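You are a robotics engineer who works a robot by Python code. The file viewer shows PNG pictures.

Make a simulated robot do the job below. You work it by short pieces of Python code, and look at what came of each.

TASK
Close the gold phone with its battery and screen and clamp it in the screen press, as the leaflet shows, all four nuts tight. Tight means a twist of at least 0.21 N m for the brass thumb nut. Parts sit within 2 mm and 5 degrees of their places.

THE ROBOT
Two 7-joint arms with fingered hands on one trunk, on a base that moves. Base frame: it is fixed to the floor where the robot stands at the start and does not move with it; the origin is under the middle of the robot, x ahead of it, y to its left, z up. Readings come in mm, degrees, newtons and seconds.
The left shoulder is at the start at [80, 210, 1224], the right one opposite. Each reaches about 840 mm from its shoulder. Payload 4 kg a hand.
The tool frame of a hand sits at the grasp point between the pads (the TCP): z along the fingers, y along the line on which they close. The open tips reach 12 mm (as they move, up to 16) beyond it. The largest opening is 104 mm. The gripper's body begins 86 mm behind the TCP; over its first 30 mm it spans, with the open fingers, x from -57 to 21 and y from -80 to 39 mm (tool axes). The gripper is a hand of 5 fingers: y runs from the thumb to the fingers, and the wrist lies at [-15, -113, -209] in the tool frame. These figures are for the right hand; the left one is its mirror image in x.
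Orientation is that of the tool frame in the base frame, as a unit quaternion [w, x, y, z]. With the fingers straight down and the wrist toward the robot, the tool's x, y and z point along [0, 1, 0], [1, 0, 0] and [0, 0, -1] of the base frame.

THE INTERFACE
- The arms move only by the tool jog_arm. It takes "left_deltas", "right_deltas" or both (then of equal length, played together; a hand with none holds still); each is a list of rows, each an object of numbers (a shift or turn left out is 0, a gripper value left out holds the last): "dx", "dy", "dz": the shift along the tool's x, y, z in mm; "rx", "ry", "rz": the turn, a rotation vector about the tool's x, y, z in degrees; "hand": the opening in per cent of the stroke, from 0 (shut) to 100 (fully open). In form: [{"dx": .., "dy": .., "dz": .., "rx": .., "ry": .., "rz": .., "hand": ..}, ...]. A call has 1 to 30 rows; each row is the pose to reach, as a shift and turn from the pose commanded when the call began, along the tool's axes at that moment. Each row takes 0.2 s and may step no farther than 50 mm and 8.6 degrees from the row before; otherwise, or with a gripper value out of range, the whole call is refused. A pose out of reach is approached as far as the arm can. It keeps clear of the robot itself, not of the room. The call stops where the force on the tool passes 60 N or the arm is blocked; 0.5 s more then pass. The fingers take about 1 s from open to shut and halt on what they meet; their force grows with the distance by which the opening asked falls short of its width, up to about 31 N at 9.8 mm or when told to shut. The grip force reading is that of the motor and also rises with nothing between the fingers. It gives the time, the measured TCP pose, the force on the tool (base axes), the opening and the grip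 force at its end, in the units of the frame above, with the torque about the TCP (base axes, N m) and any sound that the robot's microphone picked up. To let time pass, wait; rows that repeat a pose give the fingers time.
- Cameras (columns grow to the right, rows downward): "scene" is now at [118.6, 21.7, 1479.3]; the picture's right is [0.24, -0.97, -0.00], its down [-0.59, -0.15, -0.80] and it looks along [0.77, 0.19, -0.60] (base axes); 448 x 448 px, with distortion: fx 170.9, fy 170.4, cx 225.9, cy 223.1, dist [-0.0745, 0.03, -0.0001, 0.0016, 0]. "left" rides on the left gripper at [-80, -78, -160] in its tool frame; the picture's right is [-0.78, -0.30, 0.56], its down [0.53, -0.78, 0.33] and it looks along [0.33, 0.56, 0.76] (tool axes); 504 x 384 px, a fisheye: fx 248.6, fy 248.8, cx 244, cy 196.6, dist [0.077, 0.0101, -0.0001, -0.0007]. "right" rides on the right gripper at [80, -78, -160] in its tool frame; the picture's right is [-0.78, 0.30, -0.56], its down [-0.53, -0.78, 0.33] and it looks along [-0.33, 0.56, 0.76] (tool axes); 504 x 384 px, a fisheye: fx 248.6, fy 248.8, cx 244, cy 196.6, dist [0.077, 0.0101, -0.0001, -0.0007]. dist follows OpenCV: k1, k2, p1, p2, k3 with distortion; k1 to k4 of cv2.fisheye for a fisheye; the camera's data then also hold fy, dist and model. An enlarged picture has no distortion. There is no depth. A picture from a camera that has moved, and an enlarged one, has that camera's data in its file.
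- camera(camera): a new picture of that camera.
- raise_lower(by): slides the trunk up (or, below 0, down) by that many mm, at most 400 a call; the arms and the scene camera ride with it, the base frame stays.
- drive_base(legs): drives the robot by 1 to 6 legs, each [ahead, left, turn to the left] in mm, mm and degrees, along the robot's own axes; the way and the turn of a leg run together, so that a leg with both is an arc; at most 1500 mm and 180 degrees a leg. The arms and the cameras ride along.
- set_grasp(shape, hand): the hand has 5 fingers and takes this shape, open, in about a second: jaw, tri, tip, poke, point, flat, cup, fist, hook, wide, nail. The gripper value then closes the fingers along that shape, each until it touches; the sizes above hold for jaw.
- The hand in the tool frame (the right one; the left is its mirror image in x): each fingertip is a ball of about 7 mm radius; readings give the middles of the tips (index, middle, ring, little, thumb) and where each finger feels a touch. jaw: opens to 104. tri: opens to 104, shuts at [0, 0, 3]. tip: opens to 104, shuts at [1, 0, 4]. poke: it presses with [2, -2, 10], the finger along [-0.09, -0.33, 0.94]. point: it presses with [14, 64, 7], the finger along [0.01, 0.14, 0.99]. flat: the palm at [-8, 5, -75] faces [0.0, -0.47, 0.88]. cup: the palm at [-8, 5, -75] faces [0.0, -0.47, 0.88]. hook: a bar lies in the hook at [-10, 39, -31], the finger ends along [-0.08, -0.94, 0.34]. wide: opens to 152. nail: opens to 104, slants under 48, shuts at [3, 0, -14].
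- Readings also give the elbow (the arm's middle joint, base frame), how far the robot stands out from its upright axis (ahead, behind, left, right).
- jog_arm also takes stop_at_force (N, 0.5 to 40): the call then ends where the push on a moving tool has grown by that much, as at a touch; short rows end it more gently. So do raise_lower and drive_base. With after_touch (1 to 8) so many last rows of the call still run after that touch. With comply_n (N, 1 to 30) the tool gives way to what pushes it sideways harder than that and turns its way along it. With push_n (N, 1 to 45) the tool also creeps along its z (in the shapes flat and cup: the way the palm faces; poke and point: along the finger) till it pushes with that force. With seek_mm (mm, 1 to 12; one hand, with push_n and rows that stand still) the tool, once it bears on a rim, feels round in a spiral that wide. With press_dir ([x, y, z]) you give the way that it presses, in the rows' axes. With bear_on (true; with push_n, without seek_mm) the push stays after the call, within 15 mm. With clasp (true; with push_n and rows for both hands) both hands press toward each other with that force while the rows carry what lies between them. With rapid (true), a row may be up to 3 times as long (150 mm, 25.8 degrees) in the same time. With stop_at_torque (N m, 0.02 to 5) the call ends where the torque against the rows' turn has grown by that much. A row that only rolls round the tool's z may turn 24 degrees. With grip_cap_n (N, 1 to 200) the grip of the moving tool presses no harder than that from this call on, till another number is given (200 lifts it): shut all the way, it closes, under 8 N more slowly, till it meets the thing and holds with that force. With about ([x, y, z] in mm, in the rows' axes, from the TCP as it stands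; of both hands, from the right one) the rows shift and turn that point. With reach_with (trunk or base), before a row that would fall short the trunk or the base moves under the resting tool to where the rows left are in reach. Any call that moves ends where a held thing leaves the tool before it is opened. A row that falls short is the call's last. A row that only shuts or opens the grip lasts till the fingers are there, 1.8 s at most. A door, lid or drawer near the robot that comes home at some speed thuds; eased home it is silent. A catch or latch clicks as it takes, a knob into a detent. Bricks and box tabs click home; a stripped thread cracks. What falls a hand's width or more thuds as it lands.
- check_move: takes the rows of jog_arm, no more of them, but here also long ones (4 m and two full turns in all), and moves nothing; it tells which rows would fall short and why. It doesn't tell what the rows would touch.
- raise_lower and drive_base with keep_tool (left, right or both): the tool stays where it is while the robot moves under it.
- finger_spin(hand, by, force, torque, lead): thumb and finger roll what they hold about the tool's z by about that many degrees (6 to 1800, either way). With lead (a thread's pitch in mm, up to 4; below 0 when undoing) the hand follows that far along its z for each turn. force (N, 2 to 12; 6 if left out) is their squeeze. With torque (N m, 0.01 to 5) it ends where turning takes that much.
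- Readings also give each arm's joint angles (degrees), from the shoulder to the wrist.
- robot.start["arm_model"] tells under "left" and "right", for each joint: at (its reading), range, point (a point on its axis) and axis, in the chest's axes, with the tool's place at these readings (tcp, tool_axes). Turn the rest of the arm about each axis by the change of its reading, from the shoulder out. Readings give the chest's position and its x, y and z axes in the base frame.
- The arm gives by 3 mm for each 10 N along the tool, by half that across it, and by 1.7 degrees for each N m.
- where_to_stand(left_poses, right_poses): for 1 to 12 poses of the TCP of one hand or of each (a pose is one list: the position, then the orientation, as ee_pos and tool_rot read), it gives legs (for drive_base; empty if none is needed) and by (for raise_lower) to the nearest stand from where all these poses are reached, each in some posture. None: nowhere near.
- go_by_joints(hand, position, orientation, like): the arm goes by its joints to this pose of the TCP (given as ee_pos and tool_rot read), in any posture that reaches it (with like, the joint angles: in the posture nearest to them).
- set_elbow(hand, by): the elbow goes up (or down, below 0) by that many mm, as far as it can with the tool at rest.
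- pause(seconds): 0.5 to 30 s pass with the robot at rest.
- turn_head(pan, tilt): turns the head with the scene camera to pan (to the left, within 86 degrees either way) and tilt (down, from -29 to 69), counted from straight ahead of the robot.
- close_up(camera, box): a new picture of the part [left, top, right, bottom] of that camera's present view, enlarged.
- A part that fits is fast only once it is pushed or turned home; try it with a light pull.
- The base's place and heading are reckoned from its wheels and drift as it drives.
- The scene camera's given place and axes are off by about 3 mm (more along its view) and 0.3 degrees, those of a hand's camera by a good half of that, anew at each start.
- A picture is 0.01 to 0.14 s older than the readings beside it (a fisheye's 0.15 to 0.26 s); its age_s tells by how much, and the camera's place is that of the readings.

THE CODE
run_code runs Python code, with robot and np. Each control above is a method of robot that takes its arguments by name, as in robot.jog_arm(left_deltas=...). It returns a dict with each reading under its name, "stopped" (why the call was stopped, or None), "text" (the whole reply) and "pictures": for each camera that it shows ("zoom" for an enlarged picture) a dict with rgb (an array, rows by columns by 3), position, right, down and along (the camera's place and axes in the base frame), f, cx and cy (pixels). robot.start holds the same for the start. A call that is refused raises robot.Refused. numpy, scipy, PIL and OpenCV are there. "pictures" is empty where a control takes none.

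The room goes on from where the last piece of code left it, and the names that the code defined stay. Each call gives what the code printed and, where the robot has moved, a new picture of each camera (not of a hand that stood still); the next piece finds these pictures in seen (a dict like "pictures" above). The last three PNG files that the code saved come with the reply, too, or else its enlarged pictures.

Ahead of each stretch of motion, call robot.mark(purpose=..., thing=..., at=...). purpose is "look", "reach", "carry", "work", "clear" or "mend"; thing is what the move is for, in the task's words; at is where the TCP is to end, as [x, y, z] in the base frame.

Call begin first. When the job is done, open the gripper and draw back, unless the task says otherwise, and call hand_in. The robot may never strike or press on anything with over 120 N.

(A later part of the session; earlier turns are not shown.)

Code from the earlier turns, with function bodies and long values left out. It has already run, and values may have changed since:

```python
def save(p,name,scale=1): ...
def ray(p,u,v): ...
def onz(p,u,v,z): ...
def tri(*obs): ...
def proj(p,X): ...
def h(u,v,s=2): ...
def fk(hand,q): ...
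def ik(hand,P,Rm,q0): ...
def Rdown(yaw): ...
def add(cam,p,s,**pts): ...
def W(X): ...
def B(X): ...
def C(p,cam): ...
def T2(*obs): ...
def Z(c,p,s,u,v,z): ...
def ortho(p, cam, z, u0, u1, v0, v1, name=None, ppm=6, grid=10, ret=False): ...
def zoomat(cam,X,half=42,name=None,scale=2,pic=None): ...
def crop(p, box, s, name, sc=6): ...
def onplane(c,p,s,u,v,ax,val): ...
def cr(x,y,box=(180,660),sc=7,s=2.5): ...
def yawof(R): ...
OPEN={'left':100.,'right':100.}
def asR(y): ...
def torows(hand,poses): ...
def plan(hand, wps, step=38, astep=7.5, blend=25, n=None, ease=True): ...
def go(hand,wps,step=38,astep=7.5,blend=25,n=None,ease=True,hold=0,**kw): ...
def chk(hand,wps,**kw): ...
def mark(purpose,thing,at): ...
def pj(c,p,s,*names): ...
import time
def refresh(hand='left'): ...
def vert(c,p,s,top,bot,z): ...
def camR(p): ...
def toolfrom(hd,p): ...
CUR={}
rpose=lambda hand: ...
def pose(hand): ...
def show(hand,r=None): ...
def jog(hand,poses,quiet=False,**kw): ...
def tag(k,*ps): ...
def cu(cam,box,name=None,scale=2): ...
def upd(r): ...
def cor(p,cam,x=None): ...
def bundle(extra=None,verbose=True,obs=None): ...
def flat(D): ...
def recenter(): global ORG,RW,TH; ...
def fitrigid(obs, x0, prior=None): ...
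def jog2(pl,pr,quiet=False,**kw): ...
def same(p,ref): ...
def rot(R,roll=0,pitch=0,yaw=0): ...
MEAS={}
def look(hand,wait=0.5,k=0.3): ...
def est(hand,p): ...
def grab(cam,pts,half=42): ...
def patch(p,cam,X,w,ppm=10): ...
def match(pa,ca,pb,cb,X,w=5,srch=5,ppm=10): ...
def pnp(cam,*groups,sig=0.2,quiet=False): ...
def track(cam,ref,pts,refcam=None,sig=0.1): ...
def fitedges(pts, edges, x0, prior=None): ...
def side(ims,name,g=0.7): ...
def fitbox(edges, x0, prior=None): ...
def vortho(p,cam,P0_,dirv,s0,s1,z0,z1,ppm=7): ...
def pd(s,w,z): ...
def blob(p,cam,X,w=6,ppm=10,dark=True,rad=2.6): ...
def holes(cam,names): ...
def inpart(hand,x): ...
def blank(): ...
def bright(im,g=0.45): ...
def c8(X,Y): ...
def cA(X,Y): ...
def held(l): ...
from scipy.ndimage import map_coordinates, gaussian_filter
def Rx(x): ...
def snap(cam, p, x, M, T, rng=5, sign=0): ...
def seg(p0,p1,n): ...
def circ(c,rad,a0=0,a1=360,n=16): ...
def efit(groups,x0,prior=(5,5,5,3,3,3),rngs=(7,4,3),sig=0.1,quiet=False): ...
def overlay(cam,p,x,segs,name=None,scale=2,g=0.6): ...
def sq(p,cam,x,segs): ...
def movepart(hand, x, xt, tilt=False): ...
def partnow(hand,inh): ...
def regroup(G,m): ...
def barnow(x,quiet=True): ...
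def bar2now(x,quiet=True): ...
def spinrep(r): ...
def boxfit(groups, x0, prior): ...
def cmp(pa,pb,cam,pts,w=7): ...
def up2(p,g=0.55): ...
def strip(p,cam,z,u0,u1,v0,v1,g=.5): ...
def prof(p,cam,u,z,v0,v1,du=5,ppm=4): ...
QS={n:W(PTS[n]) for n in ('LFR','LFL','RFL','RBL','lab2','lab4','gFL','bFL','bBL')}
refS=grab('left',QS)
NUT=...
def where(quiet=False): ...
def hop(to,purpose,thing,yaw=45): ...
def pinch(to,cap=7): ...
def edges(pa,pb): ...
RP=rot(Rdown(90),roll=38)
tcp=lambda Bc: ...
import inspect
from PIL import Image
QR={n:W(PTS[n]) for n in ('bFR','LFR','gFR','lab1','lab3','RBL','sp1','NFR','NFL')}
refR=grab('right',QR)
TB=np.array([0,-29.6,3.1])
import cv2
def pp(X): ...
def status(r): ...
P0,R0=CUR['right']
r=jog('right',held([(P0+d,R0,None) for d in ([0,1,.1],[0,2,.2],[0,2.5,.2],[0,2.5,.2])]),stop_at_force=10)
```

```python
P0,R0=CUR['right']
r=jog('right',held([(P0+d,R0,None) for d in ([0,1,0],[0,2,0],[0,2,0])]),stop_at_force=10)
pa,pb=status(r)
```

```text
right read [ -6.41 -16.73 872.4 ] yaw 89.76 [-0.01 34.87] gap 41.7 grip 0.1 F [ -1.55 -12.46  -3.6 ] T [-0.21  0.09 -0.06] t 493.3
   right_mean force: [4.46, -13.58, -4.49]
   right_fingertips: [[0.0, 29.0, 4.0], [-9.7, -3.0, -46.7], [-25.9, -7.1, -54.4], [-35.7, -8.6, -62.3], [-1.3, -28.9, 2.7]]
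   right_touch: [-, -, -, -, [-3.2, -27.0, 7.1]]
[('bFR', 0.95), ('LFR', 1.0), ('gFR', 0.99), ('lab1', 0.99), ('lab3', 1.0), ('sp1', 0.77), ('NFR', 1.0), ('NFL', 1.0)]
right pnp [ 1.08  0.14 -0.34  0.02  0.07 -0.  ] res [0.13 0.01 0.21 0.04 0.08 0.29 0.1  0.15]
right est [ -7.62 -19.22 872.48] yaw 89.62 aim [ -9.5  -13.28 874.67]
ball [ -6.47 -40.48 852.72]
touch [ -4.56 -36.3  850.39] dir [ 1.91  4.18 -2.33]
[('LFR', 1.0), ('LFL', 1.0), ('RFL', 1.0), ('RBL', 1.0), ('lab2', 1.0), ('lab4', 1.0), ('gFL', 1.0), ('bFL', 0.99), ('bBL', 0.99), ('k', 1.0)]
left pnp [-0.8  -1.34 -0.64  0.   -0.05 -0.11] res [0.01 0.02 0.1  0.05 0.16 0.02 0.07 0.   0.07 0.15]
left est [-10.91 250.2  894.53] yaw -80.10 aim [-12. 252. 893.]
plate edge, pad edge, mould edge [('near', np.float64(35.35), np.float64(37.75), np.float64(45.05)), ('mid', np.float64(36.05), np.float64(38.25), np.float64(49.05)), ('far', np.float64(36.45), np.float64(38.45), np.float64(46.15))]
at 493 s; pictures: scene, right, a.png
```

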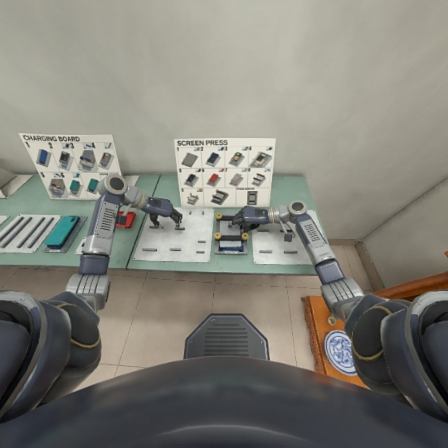

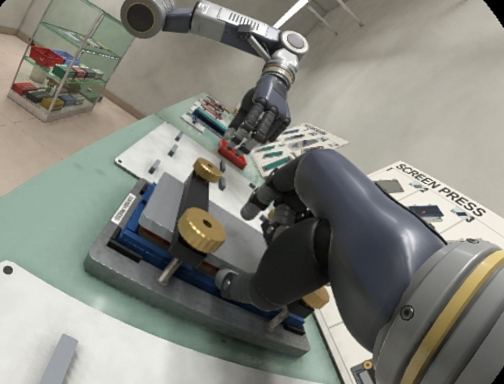

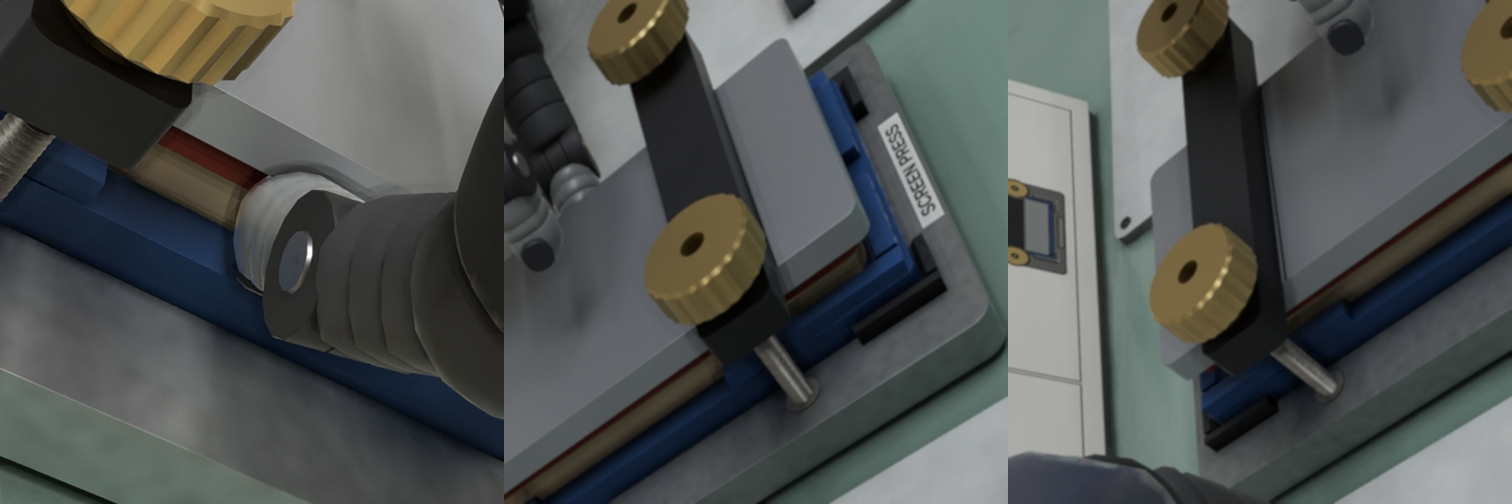

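```python
P0,R0=CUR['right']
mark('clear','red pad',P0+[0,-24,-1.5])
r=jog('right',held([(P0+d,R0,None) for d in ([0,-3,-1.2],[0,-7,-2.2],[0,-13,-2.2],[0,-20,-1.8],[0,-24,-1.5],[0,-24,-1.5])]))
pa,pb=status(r)
```

```text
right read [ -7.1  -35.82 872.3 ] yaw 90.04 [-0.2  35.37] gap 43.1 grip 0.0 F [ 0.09 -0.04 -0.6 ] T [0.01 0.01 0.03] t 495.0
   right_mean force: [-0.24, -0.16, -0.02]
   right_fingertips: [[0.0, 29.0, 4.0], [-9.7, -3.0, -46.7], [-25.9, -7.1, -54.4], [-35.7, -8.6, -62.3], [-0.3, -29.1, 2.9]]
[('bFR', 1.0), ('LFR', 1.0), ('gFR', 1.0), ('lab1', 1.0), ('lab3', 1.0), ('RBL', 1.0), ('sp1', 0.98), ('NFR', 1.0), ('NFL', 1.0)]
right pnp [ 0.53  0.21  0.23  0.08  0.03 -0.08] res [0.06 0.09 0.07 0.04 0.13 0.12 0.21 0.05 0.04]
right est [ -8.81 -36.21 873.2 ] yaw 89.99 aim [ -9.5  -37.28 873.17]
ball [ -8.51 -57.33 852.98]
[('LFR', 1.0), ('LFL', 1.0), ('RFL', 1.0), ('RBL', 1.0), ('lab2', 1.0), ('lab4', 1.0), ('gFL', 1.0), ('bFL', 0.99), ('bBL', 0.97), ('k', 1.0)]
left pnp [-0.61 -0.4   0.8  -0.    0.05 -0.03] res [0.04 0.04 0.13 0.11 0.13 0.02 0.1  0.03 0.11 0.09]
left est [-11.05 252.25 893.92] yaw -80.08 aim [-12. 252. 893.]
plate edge, pad edge, mould edge [('near', np.float64(37.15), np.float64(39.75), np.float64(45.05)), ('mid', np.float64(40.45), np.float64(42.45), np.float64(48.85)), ('far', np.float64(42.55), np.float64(44.55), np.float64(46.55))]
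at 495 s; pictures: scene, right, a.png
```

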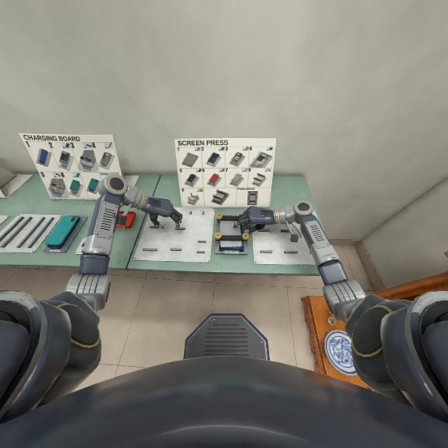

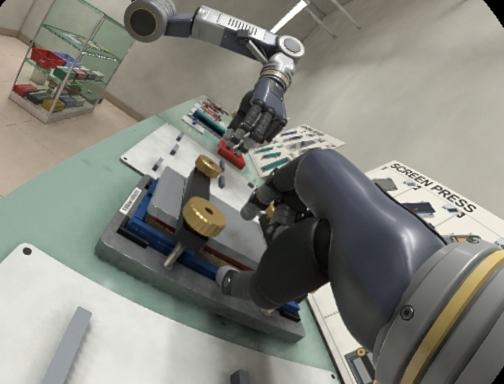

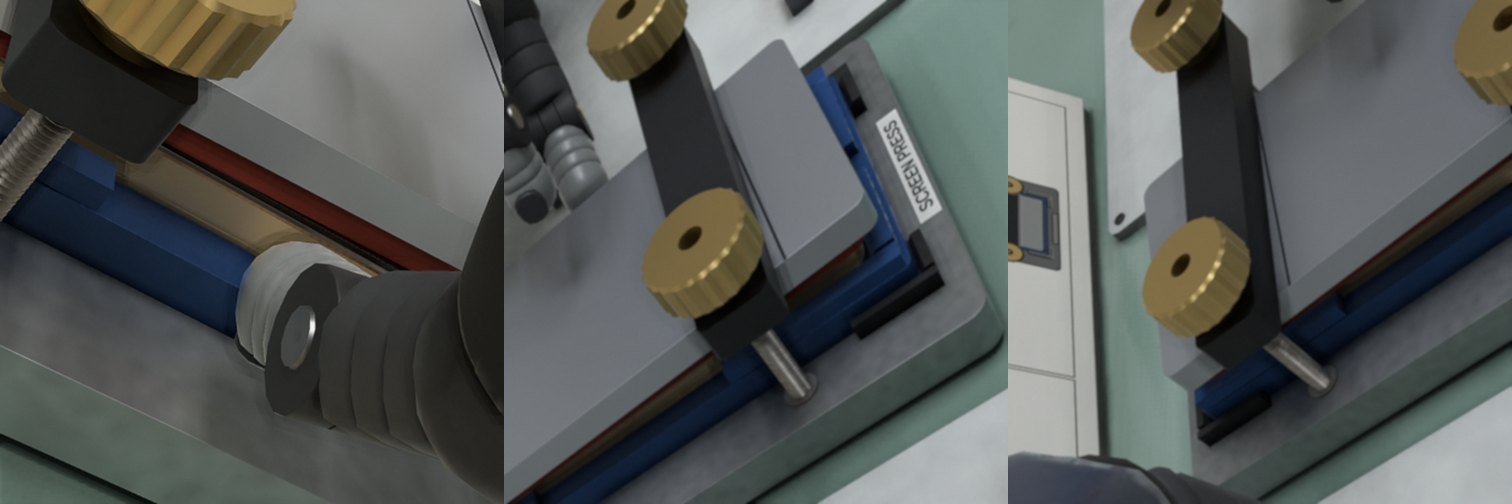

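```python
ra=zoomat('right',[-70,-38,850]); rb=zoomat('right',[-25,-38,850]); la=zoomat('left',[-5,42,850]); lb=zoomat('left',[70,42,850]); lc=zoomat('left',[-70,30,850])
def br(im,g=1.6): return np.clip(255*(im/255.)**(1/g),0,255).astype(np.uint8)
Image.fromarray(np.hstack([br(ra['rgb']),br(rb['rgb'])])).resize((1600,800),Image.BICUBIC).save('a.png')
Image.fromarray(np.hstack([br(lb['rgb']),br(la['rgb']),br(lc['rgb'])])).resize((1950,650),Image.BICUBIC).save('b.png')
s=zoomat('scene',[0,0,860]); Image.fromarray(cv2.resize(s['rgb'],None,fx=2,fy=2,interpolation=cv2.INTER_CUBIC)).save('c.png')
```

```text
at 495 s; pictures: a.png, b.png, c.png
```

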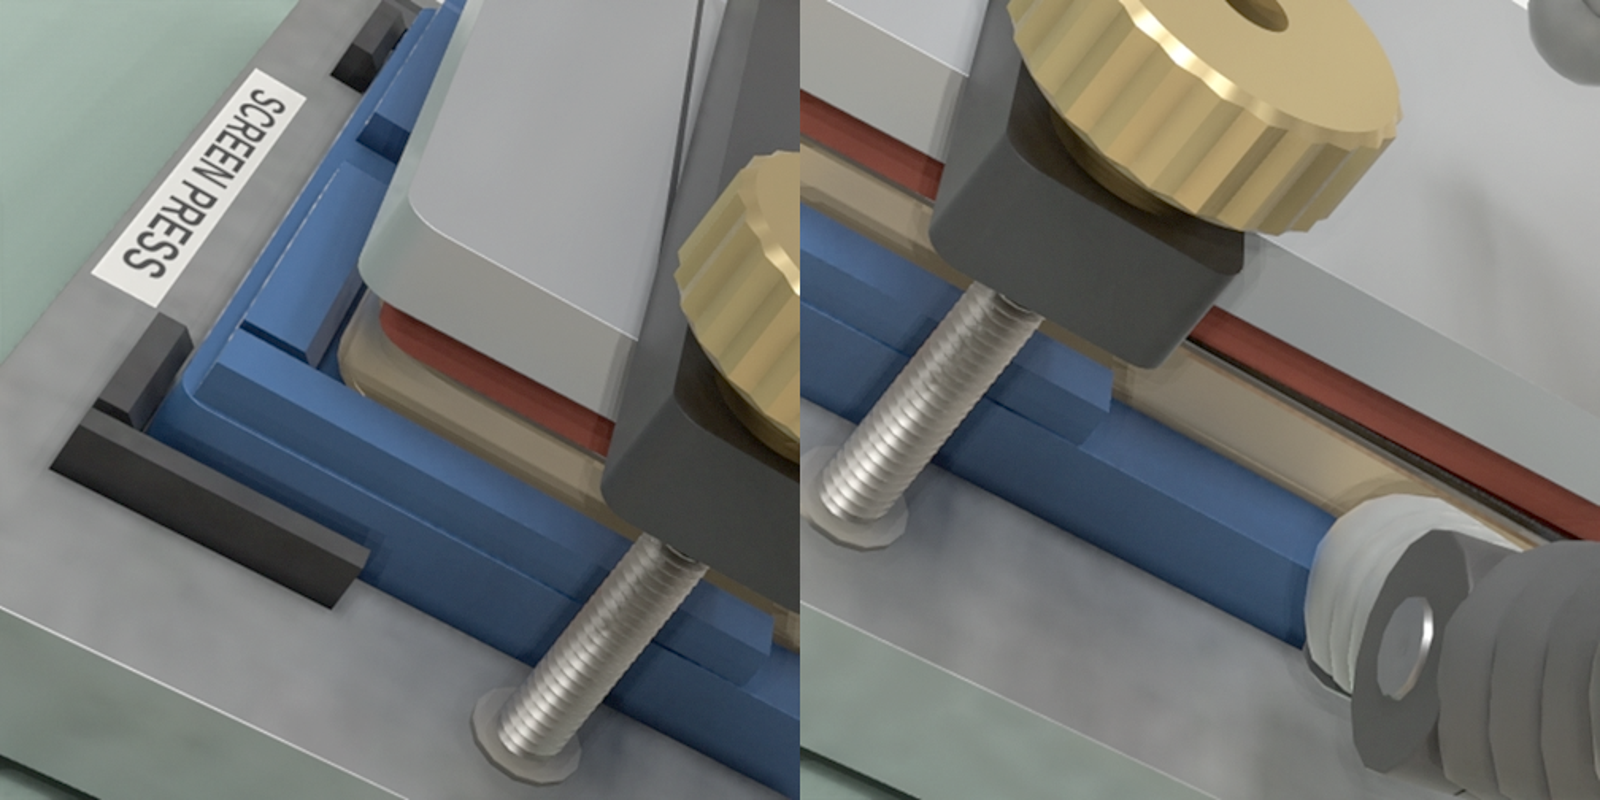

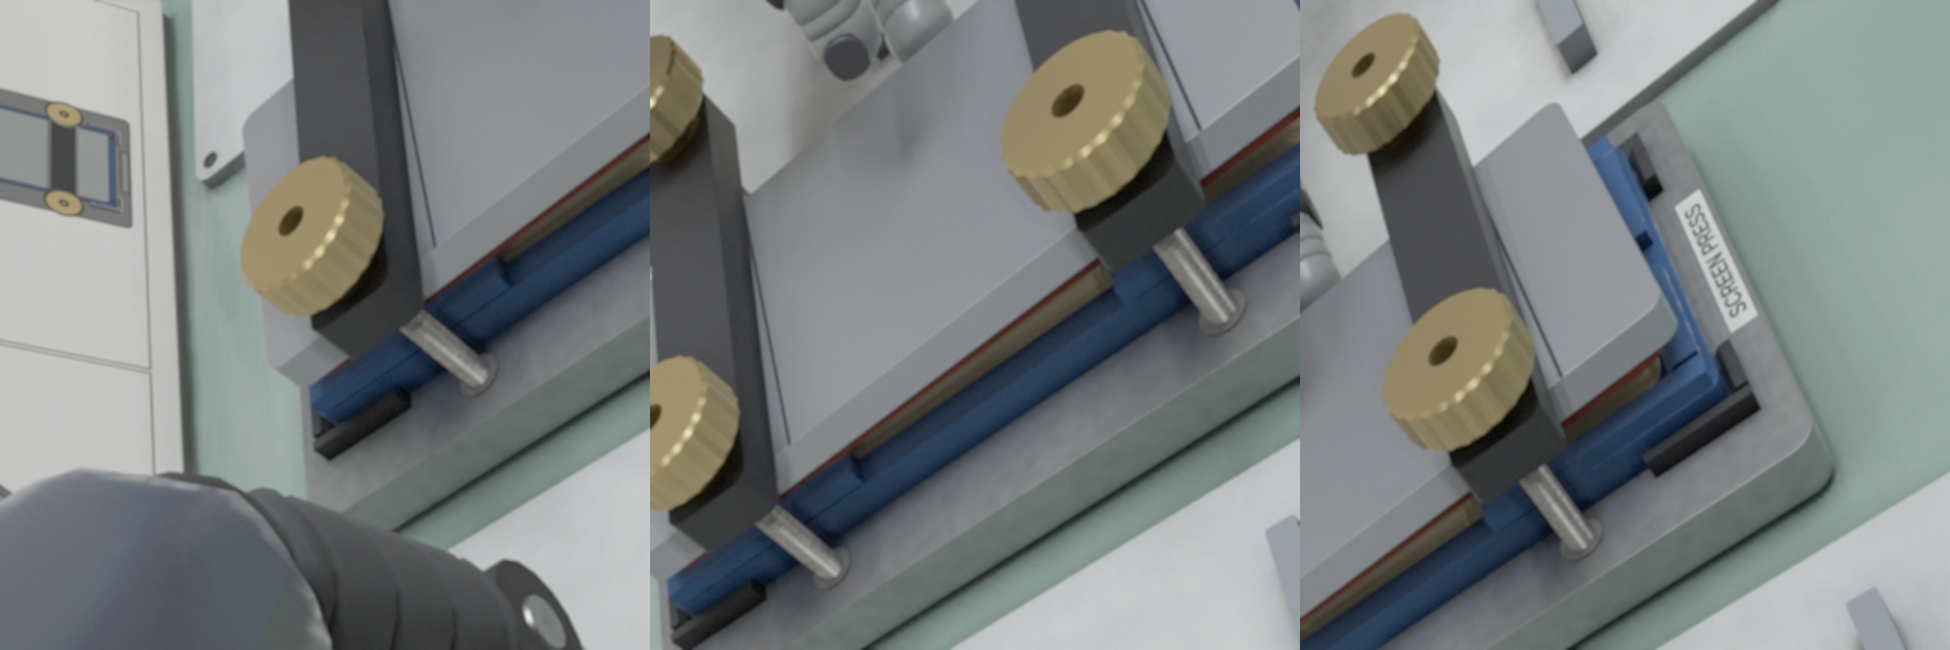

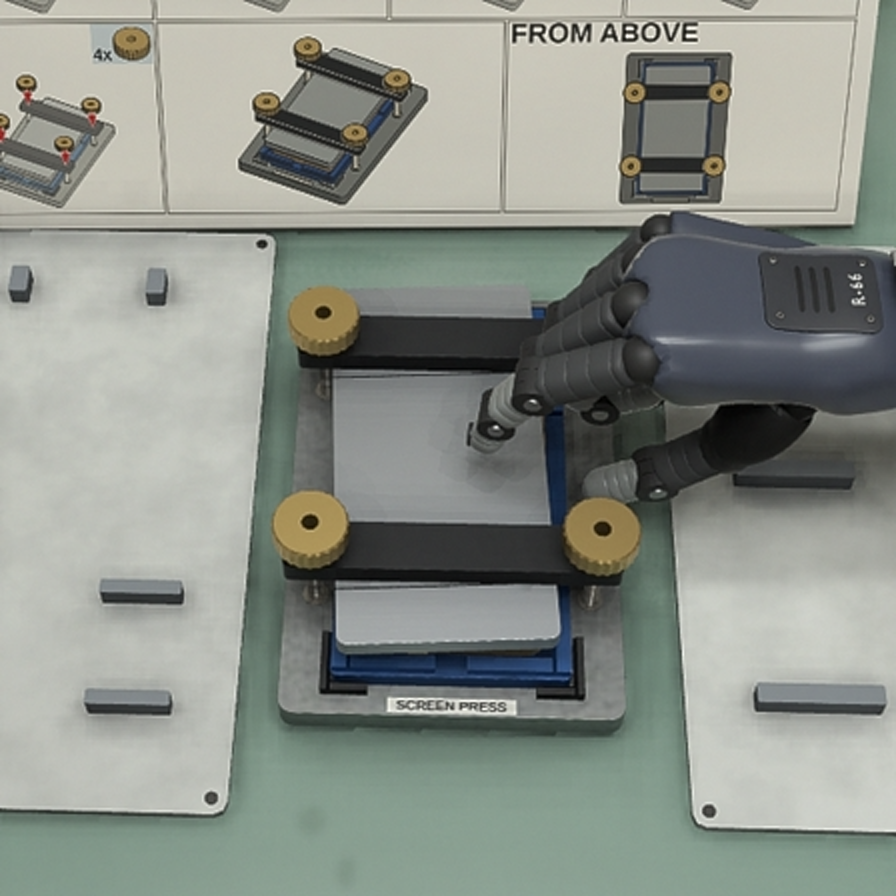

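```python
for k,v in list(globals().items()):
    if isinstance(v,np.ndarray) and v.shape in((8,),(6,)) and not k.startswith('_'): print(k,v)
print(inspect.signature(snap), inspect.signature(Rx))
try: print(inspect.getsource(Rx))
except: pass
side([ortho(la,'left',863.8,-45,45,25,60,ppm=10,grid=5),ortho(lc,'left',863.8,-100,-50,-50,60,ppm=8,grid=5)],'a.png')
side([ortho(rb,'right',863.8,-45,20,-50,-20,ppm=10,grid=5),ortho(ra,'right',863.8,-100,-50,-50,50,ppm=10,grid=5)],'b.png')
```

```text
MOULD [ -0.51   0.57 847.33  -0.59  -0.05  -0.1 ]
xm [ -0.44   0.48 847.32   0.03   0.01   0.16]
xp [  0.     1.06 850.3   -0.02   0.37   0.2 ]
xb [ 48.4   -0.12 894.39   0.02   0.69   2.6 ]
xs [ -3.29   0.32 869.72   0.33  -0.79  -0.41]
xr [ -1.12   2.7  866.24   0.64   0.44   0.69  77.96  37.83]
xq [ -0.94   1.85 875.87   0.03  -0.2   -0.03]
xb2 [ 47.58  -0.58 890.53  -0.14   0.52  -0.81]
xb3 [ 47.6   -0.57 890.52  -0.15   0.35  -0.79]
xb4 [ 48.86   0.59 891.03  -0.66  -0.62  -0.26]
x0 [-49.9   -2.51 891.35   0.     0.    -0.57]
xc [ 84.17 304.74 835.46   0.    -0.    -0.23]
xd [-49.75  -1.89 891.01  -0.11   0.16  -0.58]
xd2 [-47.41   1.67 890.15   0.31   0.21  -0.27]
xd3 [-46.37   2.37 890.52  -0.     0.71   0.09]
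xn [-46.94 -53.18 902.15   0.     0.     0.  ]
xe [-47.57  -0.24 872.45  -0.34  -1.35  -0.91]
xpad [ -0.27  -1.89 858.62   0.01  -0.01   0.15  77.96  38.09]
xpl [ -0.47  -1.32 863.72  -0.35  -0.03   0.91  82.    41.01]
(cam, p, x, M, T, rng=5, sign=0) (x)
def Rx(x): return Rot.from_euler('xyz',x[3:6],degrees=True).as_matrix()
at 495 s; pictures: a.png, b.png
```

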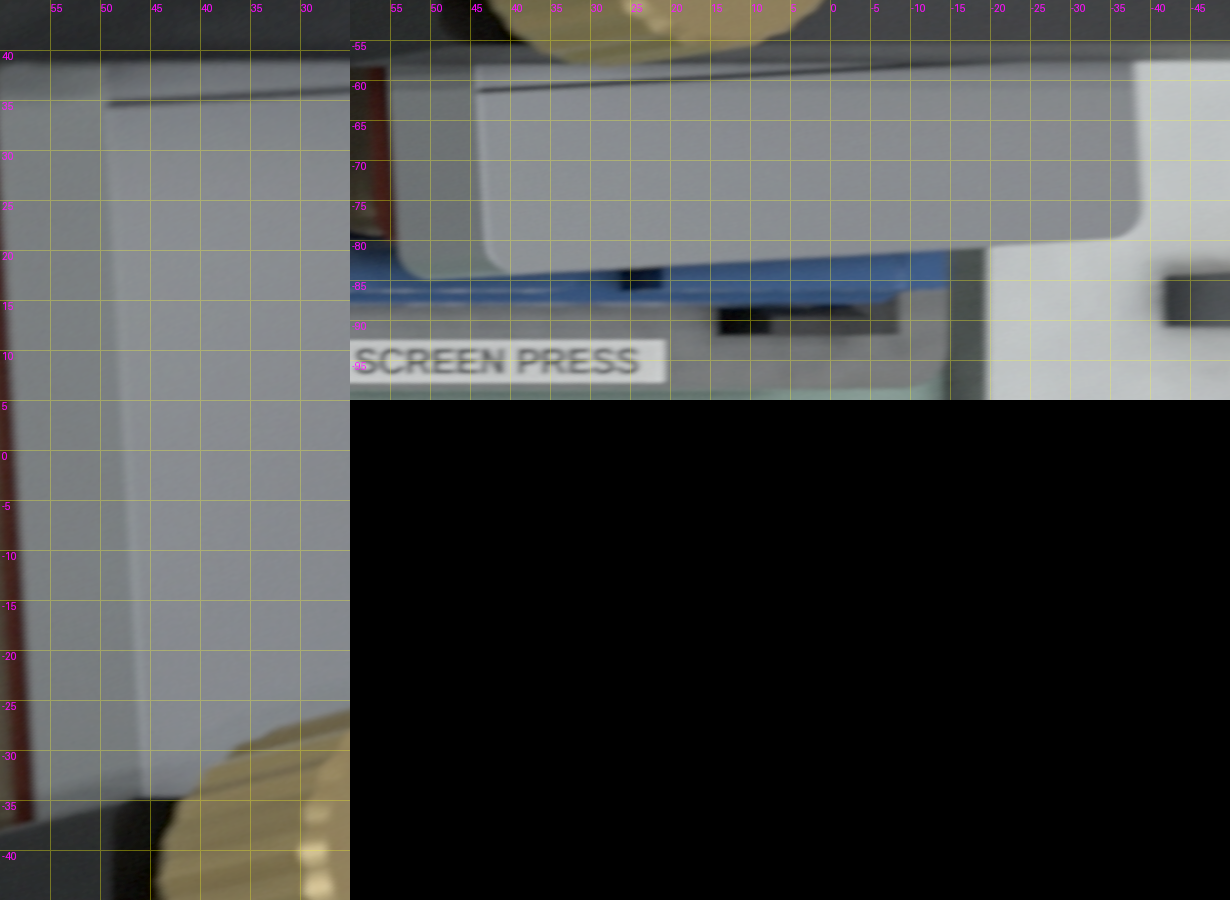

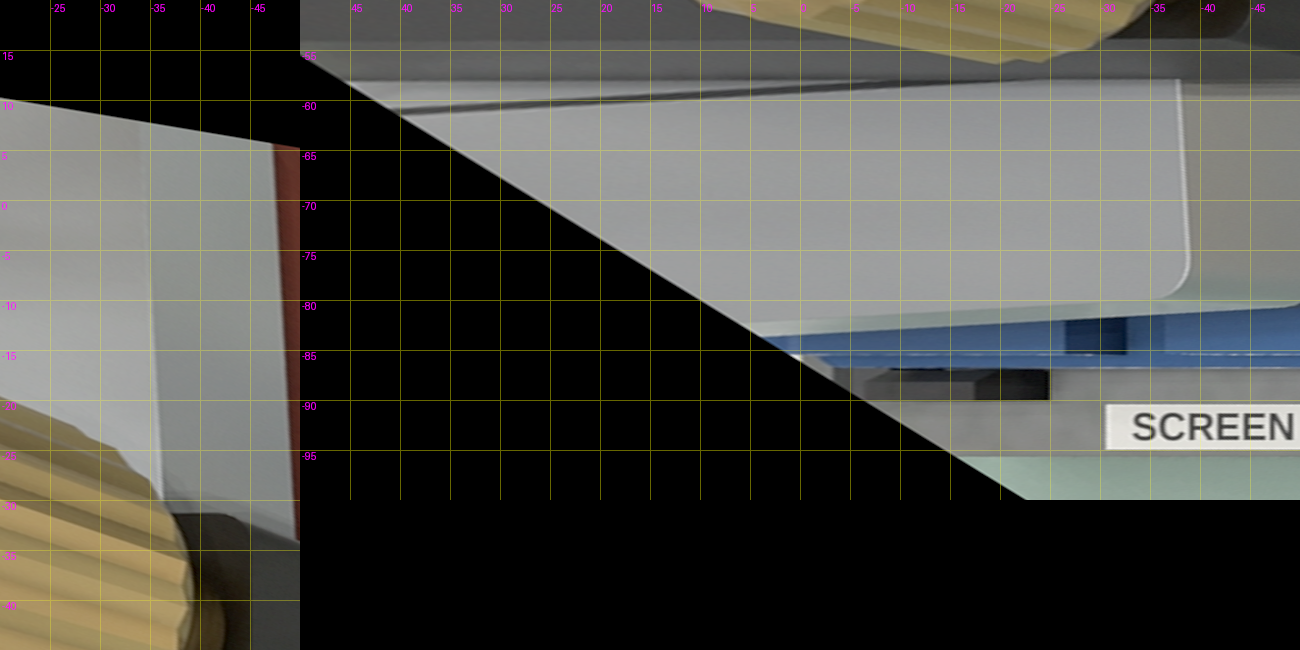

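```python
RL=rot(Rdown(-90),roll=-38); print(RL)
tcl=lambda Bc: np.array(Bc,float)-RL@TB
CUR['left']=MEAS['left']; CUR['right']=MEAS['right']
print(pose('left'))
wl=[(tcl([8,150,885]),rot(Rdown(-88),roll=-28),44),(tcl([15,86,868]),RL,42),(tcl([20,66,855]),RL,42)]
pl=plan('left',wl,24,6,25,None,True); print(len(pl))
for p,R,g in pl: print(np.round(p+R@TB,1),np.round(p+R@[8.8,29,4],1),g)
c=robot.check_move(left_deltas=torows('left',pl)); print(c['text'])
PR=pose('right')[0]
pr=plan('right',[(PR+[0,-48,12],RP,None)],12,6,25,None,True); print(len(pr))
c=robot.check_move(right_deltas=torows('right',pr)); print(c['text'])
```

```text
[[ 1.    0.    0.  ]
 [ 0.   -0.79 -0.62]
 [-0.    0.62 -0.79]]
(array([-11.05, 252.25, 893.92]), array([[ 0.99,  0.17,  0.01],
       [ 0.17, -0.99, -0.  ],
       [ 0.  ,  0.  , -1.  ]]))
11
[-14.1 270.4 890.5] [  4.  214.  892.3] 49.4696174955272
[-10.  248.1 890. ] [  6.7 191.7 896.8] 48.408852486581615
[ -5.9 225.6 889.7] [  9.4 169.6 901.4] 47.34808747763603
[ -1.8 202.9 889.4] [ 12.1 147.7 905.9] 46.287322468690434
[  2.3 180.  889.2] [ 14.7 126.1 910.4] 45.226557459744846
[  6.  157.1 887.6] [ 17.3 104.8 913.1] 44.247839944776345
[  9.2 134.4 882.9] [ 19.5  83.8 912. ] 43.44385808907385
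[ 11.9 112.  876. ] [ 21.5  63.1 908.1] 42.76956297144929
[ 14.7  89.8 868.7] [ 23.7  42.6 903.5] 42.1497314377174
[ 18.4  72.4 859.1] [ 27.2  25.7 894.5] 42.0
[ 20.  66. 855.] [ 28.8  19.3 890.4] 42.0
every row is in reach
left fingertips at the last pose, as now bent (base frame): [[814.0, 206.0, 892.0], [831.0, 213.0, 892.0], [817.0, 282.0, 915.0], [826.0, 291.0, 919.0], [800.0, 258.0, 852.0]]
6
every row is in reach
right fingertips at the last pose, as now bent (base frame): [[828.0, 130.0, 899.0], [859.0, 82.0, 920.0], [877.0, 81.0, 924.0], [889.0, 81.0, 928.0], [847.0, 88.0, 864.0]]
at 495 s; pictures: scene
```

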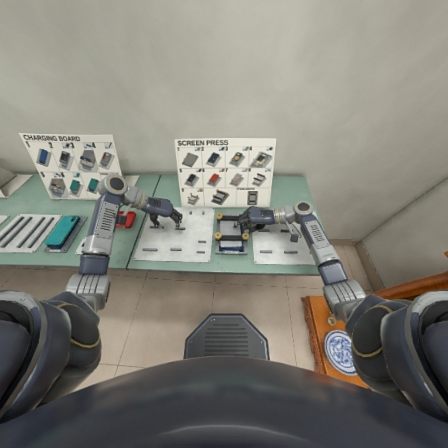

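```python
pl=pl+[pl[-1]]*2; pr=pr+[pr[-1]]*(len(pl)-len(pr))
mark('mend','red pad and plate',tcl([20,46,851.5]))
r=upd(robot.jog_arm(left_deltas=torows('left',pl),right_deltas=torows('right',pr)))
print(r['stopped']); show('left',r); show('right',r)
CUR['left']=(pl[-1][0],RL); CUR['right']=(pr[-1][0],RP); OPEN['left']=42.
time.sleep(.3)
_=track('right',refR,QR)
_=track('left',refS,QS); P,R=MEAS['left']; print('ball',P+R@TB)
z1=zoomat('left',[10,46,850]); z2=zoomat('left',[-60,46,850]); Image.fromarray(np.hstack([br(z1['rgb']),br(z2['rgb'])])).save('a.png')
```

```text
None
left read [ 19.74  43.88 874.4 ] yaw -89.44 [ -0.03 -34.92] gap 44.0 grip 0.2 F [-0.36  0.16 -1.3 ] T [-0.    0.02 -0.02] t 497.9
   left_mean force: [-0.49, 0.06, -0.46]
   left_fingertips: [[-8.7, 29.2, 4.1], [9.3, 28.7, 3.0], [25.0, -7.1, -55.3], [36.4, -7.4, -62.0], [0.3, -30.2, 2.8]]
right read [ -8.31 -84.84 883.8 ] yaw 89.92 [ 0.21 35.41] gap 43.1 grip 0.0 F [0.38 0.6  0.4 ] T [ 0.03 -0.03  0.  ] t 497.9
   right_mean force: [-0.21, -0.15, -0.15]
   right_fingertips: [[0.0, 29.0, 4.0], [-9.7, -3.0, -46.7], [-25.9, -7.1, -54.4], [-35.7, -8.6, -62.3], [-0.3, -29.1, 2.9]]
[('bFR', 0.91), ('LFR', 1.0), ('gFR', 0.99), ('lab1', 0.98), ('lab3', 1.0), ('RBL', 0.99), ('sp1', 0.82), ('NFR', 0.99), ('NFL', 1.0)]
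right pnp [ 0.5   0.33 -0.2  -0.03  0.03 -0.12] res [0.23 0.06 0.2  0.06 0.13 0.06 0.18 0.14 0.03]
right est [ -9.05 -85.36 884.35] yaw 89.98 aim [ -8.81 -84.21 885.2 ]
[('LFR', 0.99), ('LFL', 0.09), ('RFL', 0.99), ('RBL', 0.0), ('lab2', 0.95), ('lab4', 0.95), ('gFL', 0.97), ('bFL', 0.85), ('bBL', 0.0), ('k', 0.97)]
left pnp [ 0.56 -1.31  1.36  0.03  0.06  0.04] res [0.17 0.02 0.26 0.08 0.17 0.24 2.4 ]
left est [ 19.13  43.34 874.51] yaw -89.47 aim [ 20.    44.58 875.67]
ball [ 18.91  64.97 854.07]
at 498 s; pictures: scene, right, left, a.png
```

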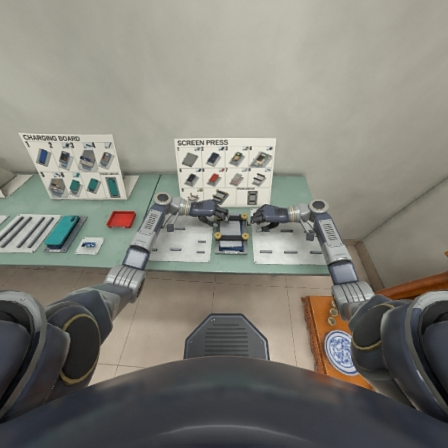

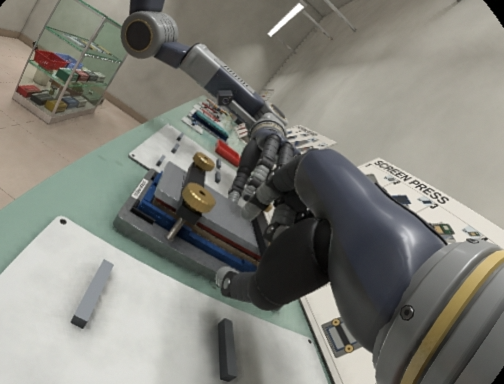

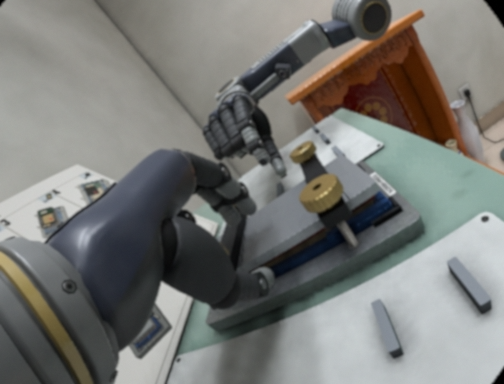

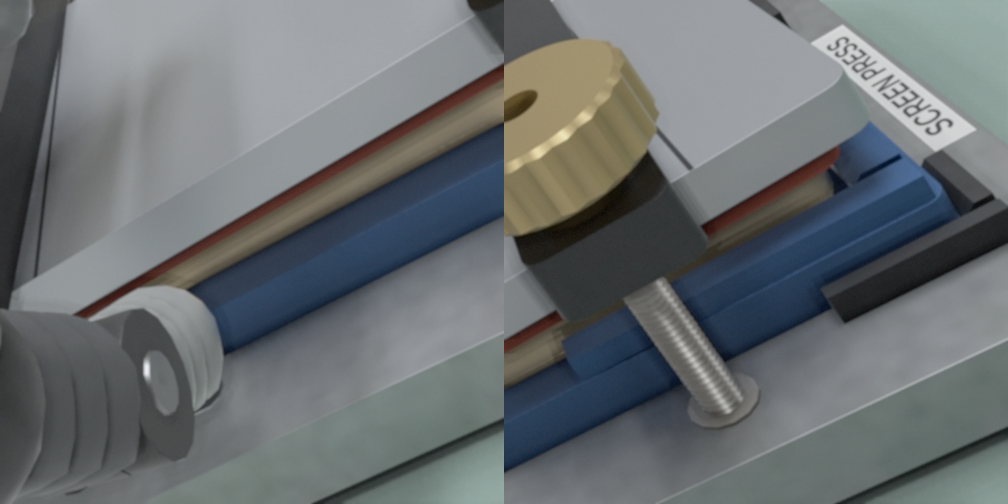

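```python
QL={n:QS[n] for n in ('LFR','RFL','lab2','lab4','gFL','bFL')}; QL['NFL']=NUT['FL'].copy(); QL['NFR']=NUT['FR'].copy(); QL['LFL']=QS['LFL']
g=grab('left',QL); gs=[]
for n in ('NFL','NFR','LFR','RFL'):
    uv,q=blob(g[n],'left',QL[n],w=8,rad=2.7); print(n,uv,q, proj(cor(g[n],'left'),B(QL[n]))[0])
full=robot.camera(camera='left')['pictures']['left']
print({n:np.round(proj(cor(full,'left'),B(QL[n]))[0]) for n in QL})
def sideedges(cam,s,us,zp=851.,zq=855.9,pics=None):
    out=[]; ims=[]
    for u in us:
        p=zoomat(cam,[u,s*40,851]); C=W(np.array(cor(p,cam)['position']))
        v0,v1=(22,50) if s>0 else (-50,-22)
        vs,c=prof(p,cam,u,zp,v0,v1,du=2.5,ppm=10)
        if s>0: vs=vs[::-1]; c=c[::-1]
        c=gaussian_filter(c,(1.5,0)); red=(c[:,0]+3)/(c[:,1]+3); i=red.argmax(); hm=(red[i]+1.15)/2
        j=i
        while j<len(vs)-1 and red[j]>hm: j+=1
        gry=c[:,2]; top=np.median(gry[max(0,i-45):max(5,i-32)]); k=i
        while k>0 and gry[k]<(top+gry[i])/2: k-=1
        X=np.array([u,vs[k],zp]); Xq=C+(X-C)*(zq-C[2])/(zp-C[2])
        out.append((Xq[0],Xq[1],u,vs[j])); ims.append(p)
    return np.array(out),ims
def stack(quiet=False):
    L,li=sideedges('left',1,(-69,-22,-8,6)); Rr,ri=sideedges('right',-1,(-69,-22,-5,15))
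    res={}
    for nm,a,b in (('plate',0,1),('pad',2,3)):
        pl_=np.polyfit(L[:,a],L[:,b],1); pr_=np.polyfit(Rr[:,a],Rr[:,b],1)
        res[nm]=((pl_[1]+pr_[1])/2,np.degrees((pl_[0]+pr_[0])/2))
        print(nm,'centre %.2f yaw %.2f'%res[nm],'| left %.2f (%.2f°) right %.2f (%.2f°) width %.2f'%(pl_[1],np.degrees(pl_[0]),pr_[1],np.degrees(pr_[0]),pl_[1]-pr_[1]),np.round(L[:,b],1),np.round(Rr[:,b],1))
    Image.fromarray(np.vstack([np.hstack([br(li[2]['rgb']),br(li[0]['rgb'])]),np.hstack([br(ri[0]['rgb']),br(ri[2]['rgb'])])])).save('a.png')
    return res
stack()
```

```text
NFL (np.float64(240.31674098568968), np.float64(256.03226579030826)) 40.88878631591797 [239.57 255.43]
NFR (np.float64(233.01513200970496), np.float64(267.652127758978)) 46.830291748046875 [234.65 267.94]
LFR (np.float64(346.2638905934177), np.float64(242.94469301990082)) 101.57990264892578 [344.73 243.25]
RFL (np.float64(221.25573904429388), np.float64(270.83272492708795)) 104.239990234375 [221.08 270.11]
{'LFR': array([484., 217.]), 'RFL': array([379., 145.]), 'lab2': array([375., 171.]), 'lab4': array([396., 190.]), 'gFL': array([402., 207.]), 'bFL': array([355., 241.]), 'NFL': array([318., 185.]), 'NFR': array([301., 147.]), 'LFL': array([100.,  23.])}
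plate centre 3.41 yaw 0.27 | left 47.36 (3.15°) right -40.54 (-2.60°) width 87.89 [43.6 46.  46.8 47.5] [-38.4 -35.8 -42.2 -41.4]
pad centre 4.58 yaw 2.38 | left 42.56 (2.60°) right -33.39 (2.15°) width 75.95 [39.4 41.4 42.2 42.8] [-36.  -34.4 -33.4 -32.8]
at 498 s; pictures: a.png
```

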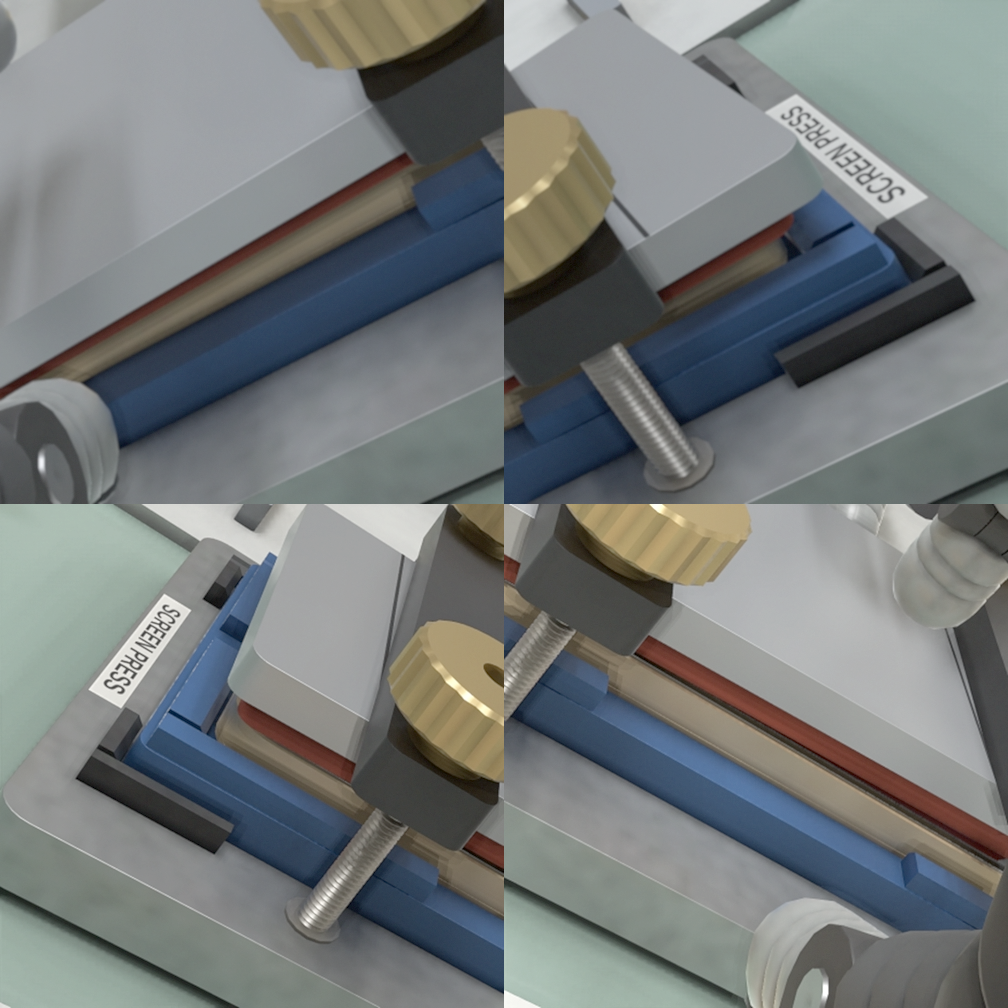

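```python
def sideedges(cam,s,us,zp=851.,zq=855.9):
    out=[]; ims=[]
    for u in us:
        p=zoomat(cam,[u,s*40,851]); C=W(np.array(cor(p,cam)['position']))
        v0,v1=(14,66) if s>0 else (-66,-14)
        vs,c=prof(p,cam,u,zp,v0,v1,du=2.5,ppm=10)
        if s>0: vs=vs[::-1]; c=c[::-1]
        c=gaussian_filter(c,(1.5,0)); red=(c[:,0]+3)/(c[:,1]+3); i=red[:330].argmax(); hm=(red[i]+1.15)/2
        j=i
        while j<len(vs)-1 and red[j]>hm: j+=1
        k=i
        while k>0 and red[k]>hm: k-=1
        gb=np.gradient(c[:,2]); a=max(k-12,0); k=a+gb[a:k+6].argmin()
        X=np.array([u,vs[k],zp]); Xq=C+(X-C)*(zq-C[2])/(zp-C[2])
        out.append((Xq[0],Xq[1],u,vs[j])); ims.append(p)
    return np.array(out),ims
del QL['LFL']
refL=grab('left',QL); refR=grab('right',QR)
stack()
CUR['left']=MEAS['left']
r=go('left',[(tcl([20,56.5,852.0]),RL,None)],step=4,hold=2)
def lstat(r):
    time.sleep(.3)
    track('left',refL,QL); track('right',refR,QR); P,R=MEAS['left']; tb=np.array(r['left_fingertips'][4]); print('ball',P+R@tb,'nominal',P+R@TB)
    t=r.get('left_touch'); 
    if t and t[4]: print('touch',P+R@np.array(t[4]),'dir',R@(np.array(t[4])-tb))
    return stack()
lstat(r)
```

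```text
plate centre 4.74 yaw 1.18 | left 47.45 (3.15°) right -37.98 (-0.78°) width 85.43 [43.7 46.1 46.9 47.6] [-38.5 -35.8 -34.9 -41.4]
pad centre 4.54 yaw 2.34 | left 42.47 (2.52°) right -33.39 (2.15°) width 75.86 [39.4 41.4 42.2 42.8] [-36.  -34.4 -33.4 -32.8]
left read [ 20.48  35.54 871.9 ] yaw -90.34 [  0.04 -35.56] gap 44.0 grip 0.0 F [-0.02  0.45  0.4 ] T [-0.01  0.   -0.02] t 499.1
   left_mean force: [0.59, -0.17, -0.03]
   left_fingertips: [[-8.7, 29.2, 4.1], [9.3, 28.7, 3.0], [25.0, -7.1, -55.3], [36.4, -7.4, -62.0], [0.3, -30.2, 2.8]]
[('LFR', 1.0), ('RFL', 1.0), ('lab2', 0.99), ('lab4', 1.0), ('gFL', 1.0), ('bFL', 0.99), ('NFL', 1.0), ('NFR', 0.0)]
left pnp [-0.69 -1.13  0.36  0.    0.02 -0.05] res [0.07 0.06 0.06 0.08 0.02 0.05 0.03]
left est [ 20.48  35.71 872.43] yaw -90.29 aim [ 20.    35.08 872.67]
[('bFR', 1.0), ('LFR', 1.0), ('gFR', 1.0), ('lab1', 1.0), ('lab3', 1.0), ('RBL', 1.0), ('sp1', 1.0), ('NFR', 1.0), ('NFL', 1.0)]
right pnp [ 0.49  0.29 -0.31 -0.03  0.02 -0.12] res [0.   0.05 0.06 0.02 0.03 0.02 0.11 0.05 0.08]
right est [ -9.13 -85.43 884.4 ] yaw 89.98 aim [ -8.81 -84.21 885.2 ]
ball [ 20.9   57.67 851.51] nominal [ 20.6   57.02 851.64]
plate centre 4.74 yaw 1.17 | left 47.46 (3.20°) right -37.98 (-0.86°) width 85.44 [43.6 46.1 46.9 47.6] [-38.4 -35.8 -34.9 -41.4]
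pad centre 4.59 yaw 2.42 | left 42.52 (2.63°) right -33.35 (2.20°) width 75.87 [39.4 41.4 42.2 42.8] [-36.  -34.4 -33.4 -32.8]
at 499 s; pictures: scene, left, a.png
```

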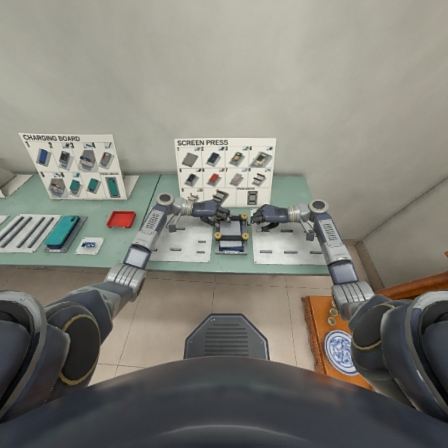

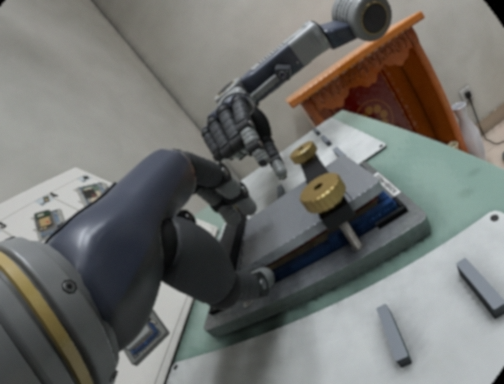

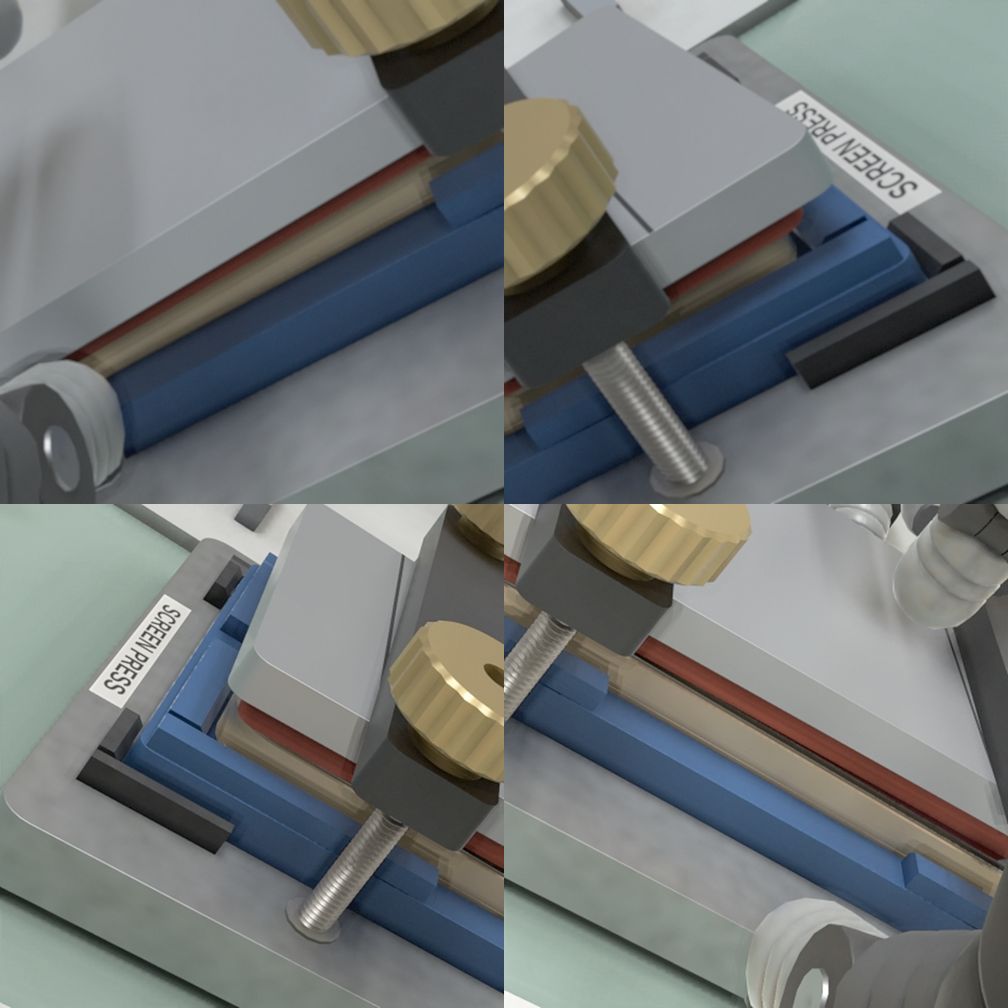

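```python
def stack(quiet=False):
    L,li=sideedges('left',1,(-69,-22,-12,-2)); Rr,ri=sideedges('right',-1,(-69,-22,-12,-2))
    res={}
    for nm,a,b in (('plate',0,1),('pad',2,3)):
        pl_=np.polyfit(L[:,a],L[:,b],1); pr_=np.polyfit(Rr[:,a],Rr[:,b],1)
        res[nm]=((pl_[1]+pr_[1])/2,np.degrees((pl_[0]+pr_[0])/2))
        print(nm,'centre %.2f yaw %.2f'%res[nm],'| left %.2f (%.2f°) right %.2f (%.2f°) width %.2f'%(pl_[1],np.degrees(pl_[0]),pr_[1],np.degrees(pr_[0]),pl_[1]-pr_[1]),np.round(L[:,b],1),np.round(Rr[:,b],1))
    Image.fromarray(np.vstack([np.hstack([br(li[3]['rgb']),br(li[0]['rgb'])]),np.hstack([br(ri[0]['rgb']),br(ri[3]['rgb'])])])).save('a.png')
    return res
stack()
CUR['left']=MEAS['left']; P0,R0=CUR['left']
r=jog('left',held([(P0+d,R0,None) for d in ([0,-2,.2],[0,-4,.3],[0,-5.5,.6],[0,-7,.9],[0,-8.5,1.2],[0,-10,1.4],[0,-10,1.4],[0,-10,1.4])]),stop_at_force=18,grip_cap_n=200)
print(r['stopped']); lstat(r)
```

```text
plate centre 6.49 yaw 3.21 | left 47.35 (3.10°) right -34.37 (3.33°) width 81.72 [43.6 46.1 46.6 47.1] [-38.4 -35.8 -35.3 -34.7]
pad centre 4.58 yaw 2.40 | left 42.46 (2.58°) right -33.30 (2.23°) width 75.76 [39.4 41.4 42.  42.4] [-36.  -34.4 -33.6 -33.4]
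left read [ 20.5   27.53 872.5 ] yaw -90.21 [  0.08 -35.55] gap 45.6 grip 0.0 F [ 0.18  5.51 -4.2 ] T [-0.01  0.   -0.02] t 501.4
   left_mean force: [-1.57, 3.7, -3.6]
   left_fingertips: [[-8.7, 29.2, 4.1], [9.3, 28.7, 3.0], [25.0, -7.1, -55.3], [36.4, -7.4, -62.0], [0.6, -31.8, 2.7]]
   left_touch: [-, -, -, -, [-0.4, -27.7, 0.3]]
None
[('RFL', 1.0), ('lab2', 0.99), ('lab4', 1.0), ('gFL', 1.0), ('bFL', 0.99), ('NFL', 1.0), ('NFR', 1.0)]
left pnp [-0.81 -0.44  0.86 -0.02  0.05  0.01] res [0.08 0.04 0.07 0.01 0.04 0.02 0.06]
left est [ 20.69  26.72 871.87] yaw -90.21 aim [ 20.48  25.71 873.83]
[('bFR', 1.0), ('LFR', 1.0), ('gFR', 1.0), ('lab1', 1.0), ('lab3', 1.0), ('RBL', 1.0), ('sp1', 0.97), ('NFR', 1.0), ('NFL', 1.0)]
right pnp [-1.06  0.09  0.86 -0.01  0.09  0.02] res [0.06 0.06 0.06 0.03 0.05 0.07 0.29 0.05 0.04]
right est [ -8.91 -84.77 884.4 ] yaw 89.95 aim [ -8.81 -84.21 885.2 ]
ball [ 21.38  50.03 850.07] nominal [ 20.78  48.05 851.12]
touch [ 20.37  48.29 854.49] dir [-1.01 -1.73  4.42]
plate centre 6.41 yaw 3.19 | left 47.19 (3.10°) right -34.37 (3.27°) width 81.56 [43.5 46.  46.4 46.9] [-38.4 -35.8 -35.2 -34.7]
pad centre 4.51 yaw 2.29 | left 42.41 (2.53°) right -33.38 (2.06°) width 75.79 [39.4 41.4 42.  42.2] [-35.8 -34.2 -33.8 -33.4]
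at 501 s; pictures: scene, left, a.png
```

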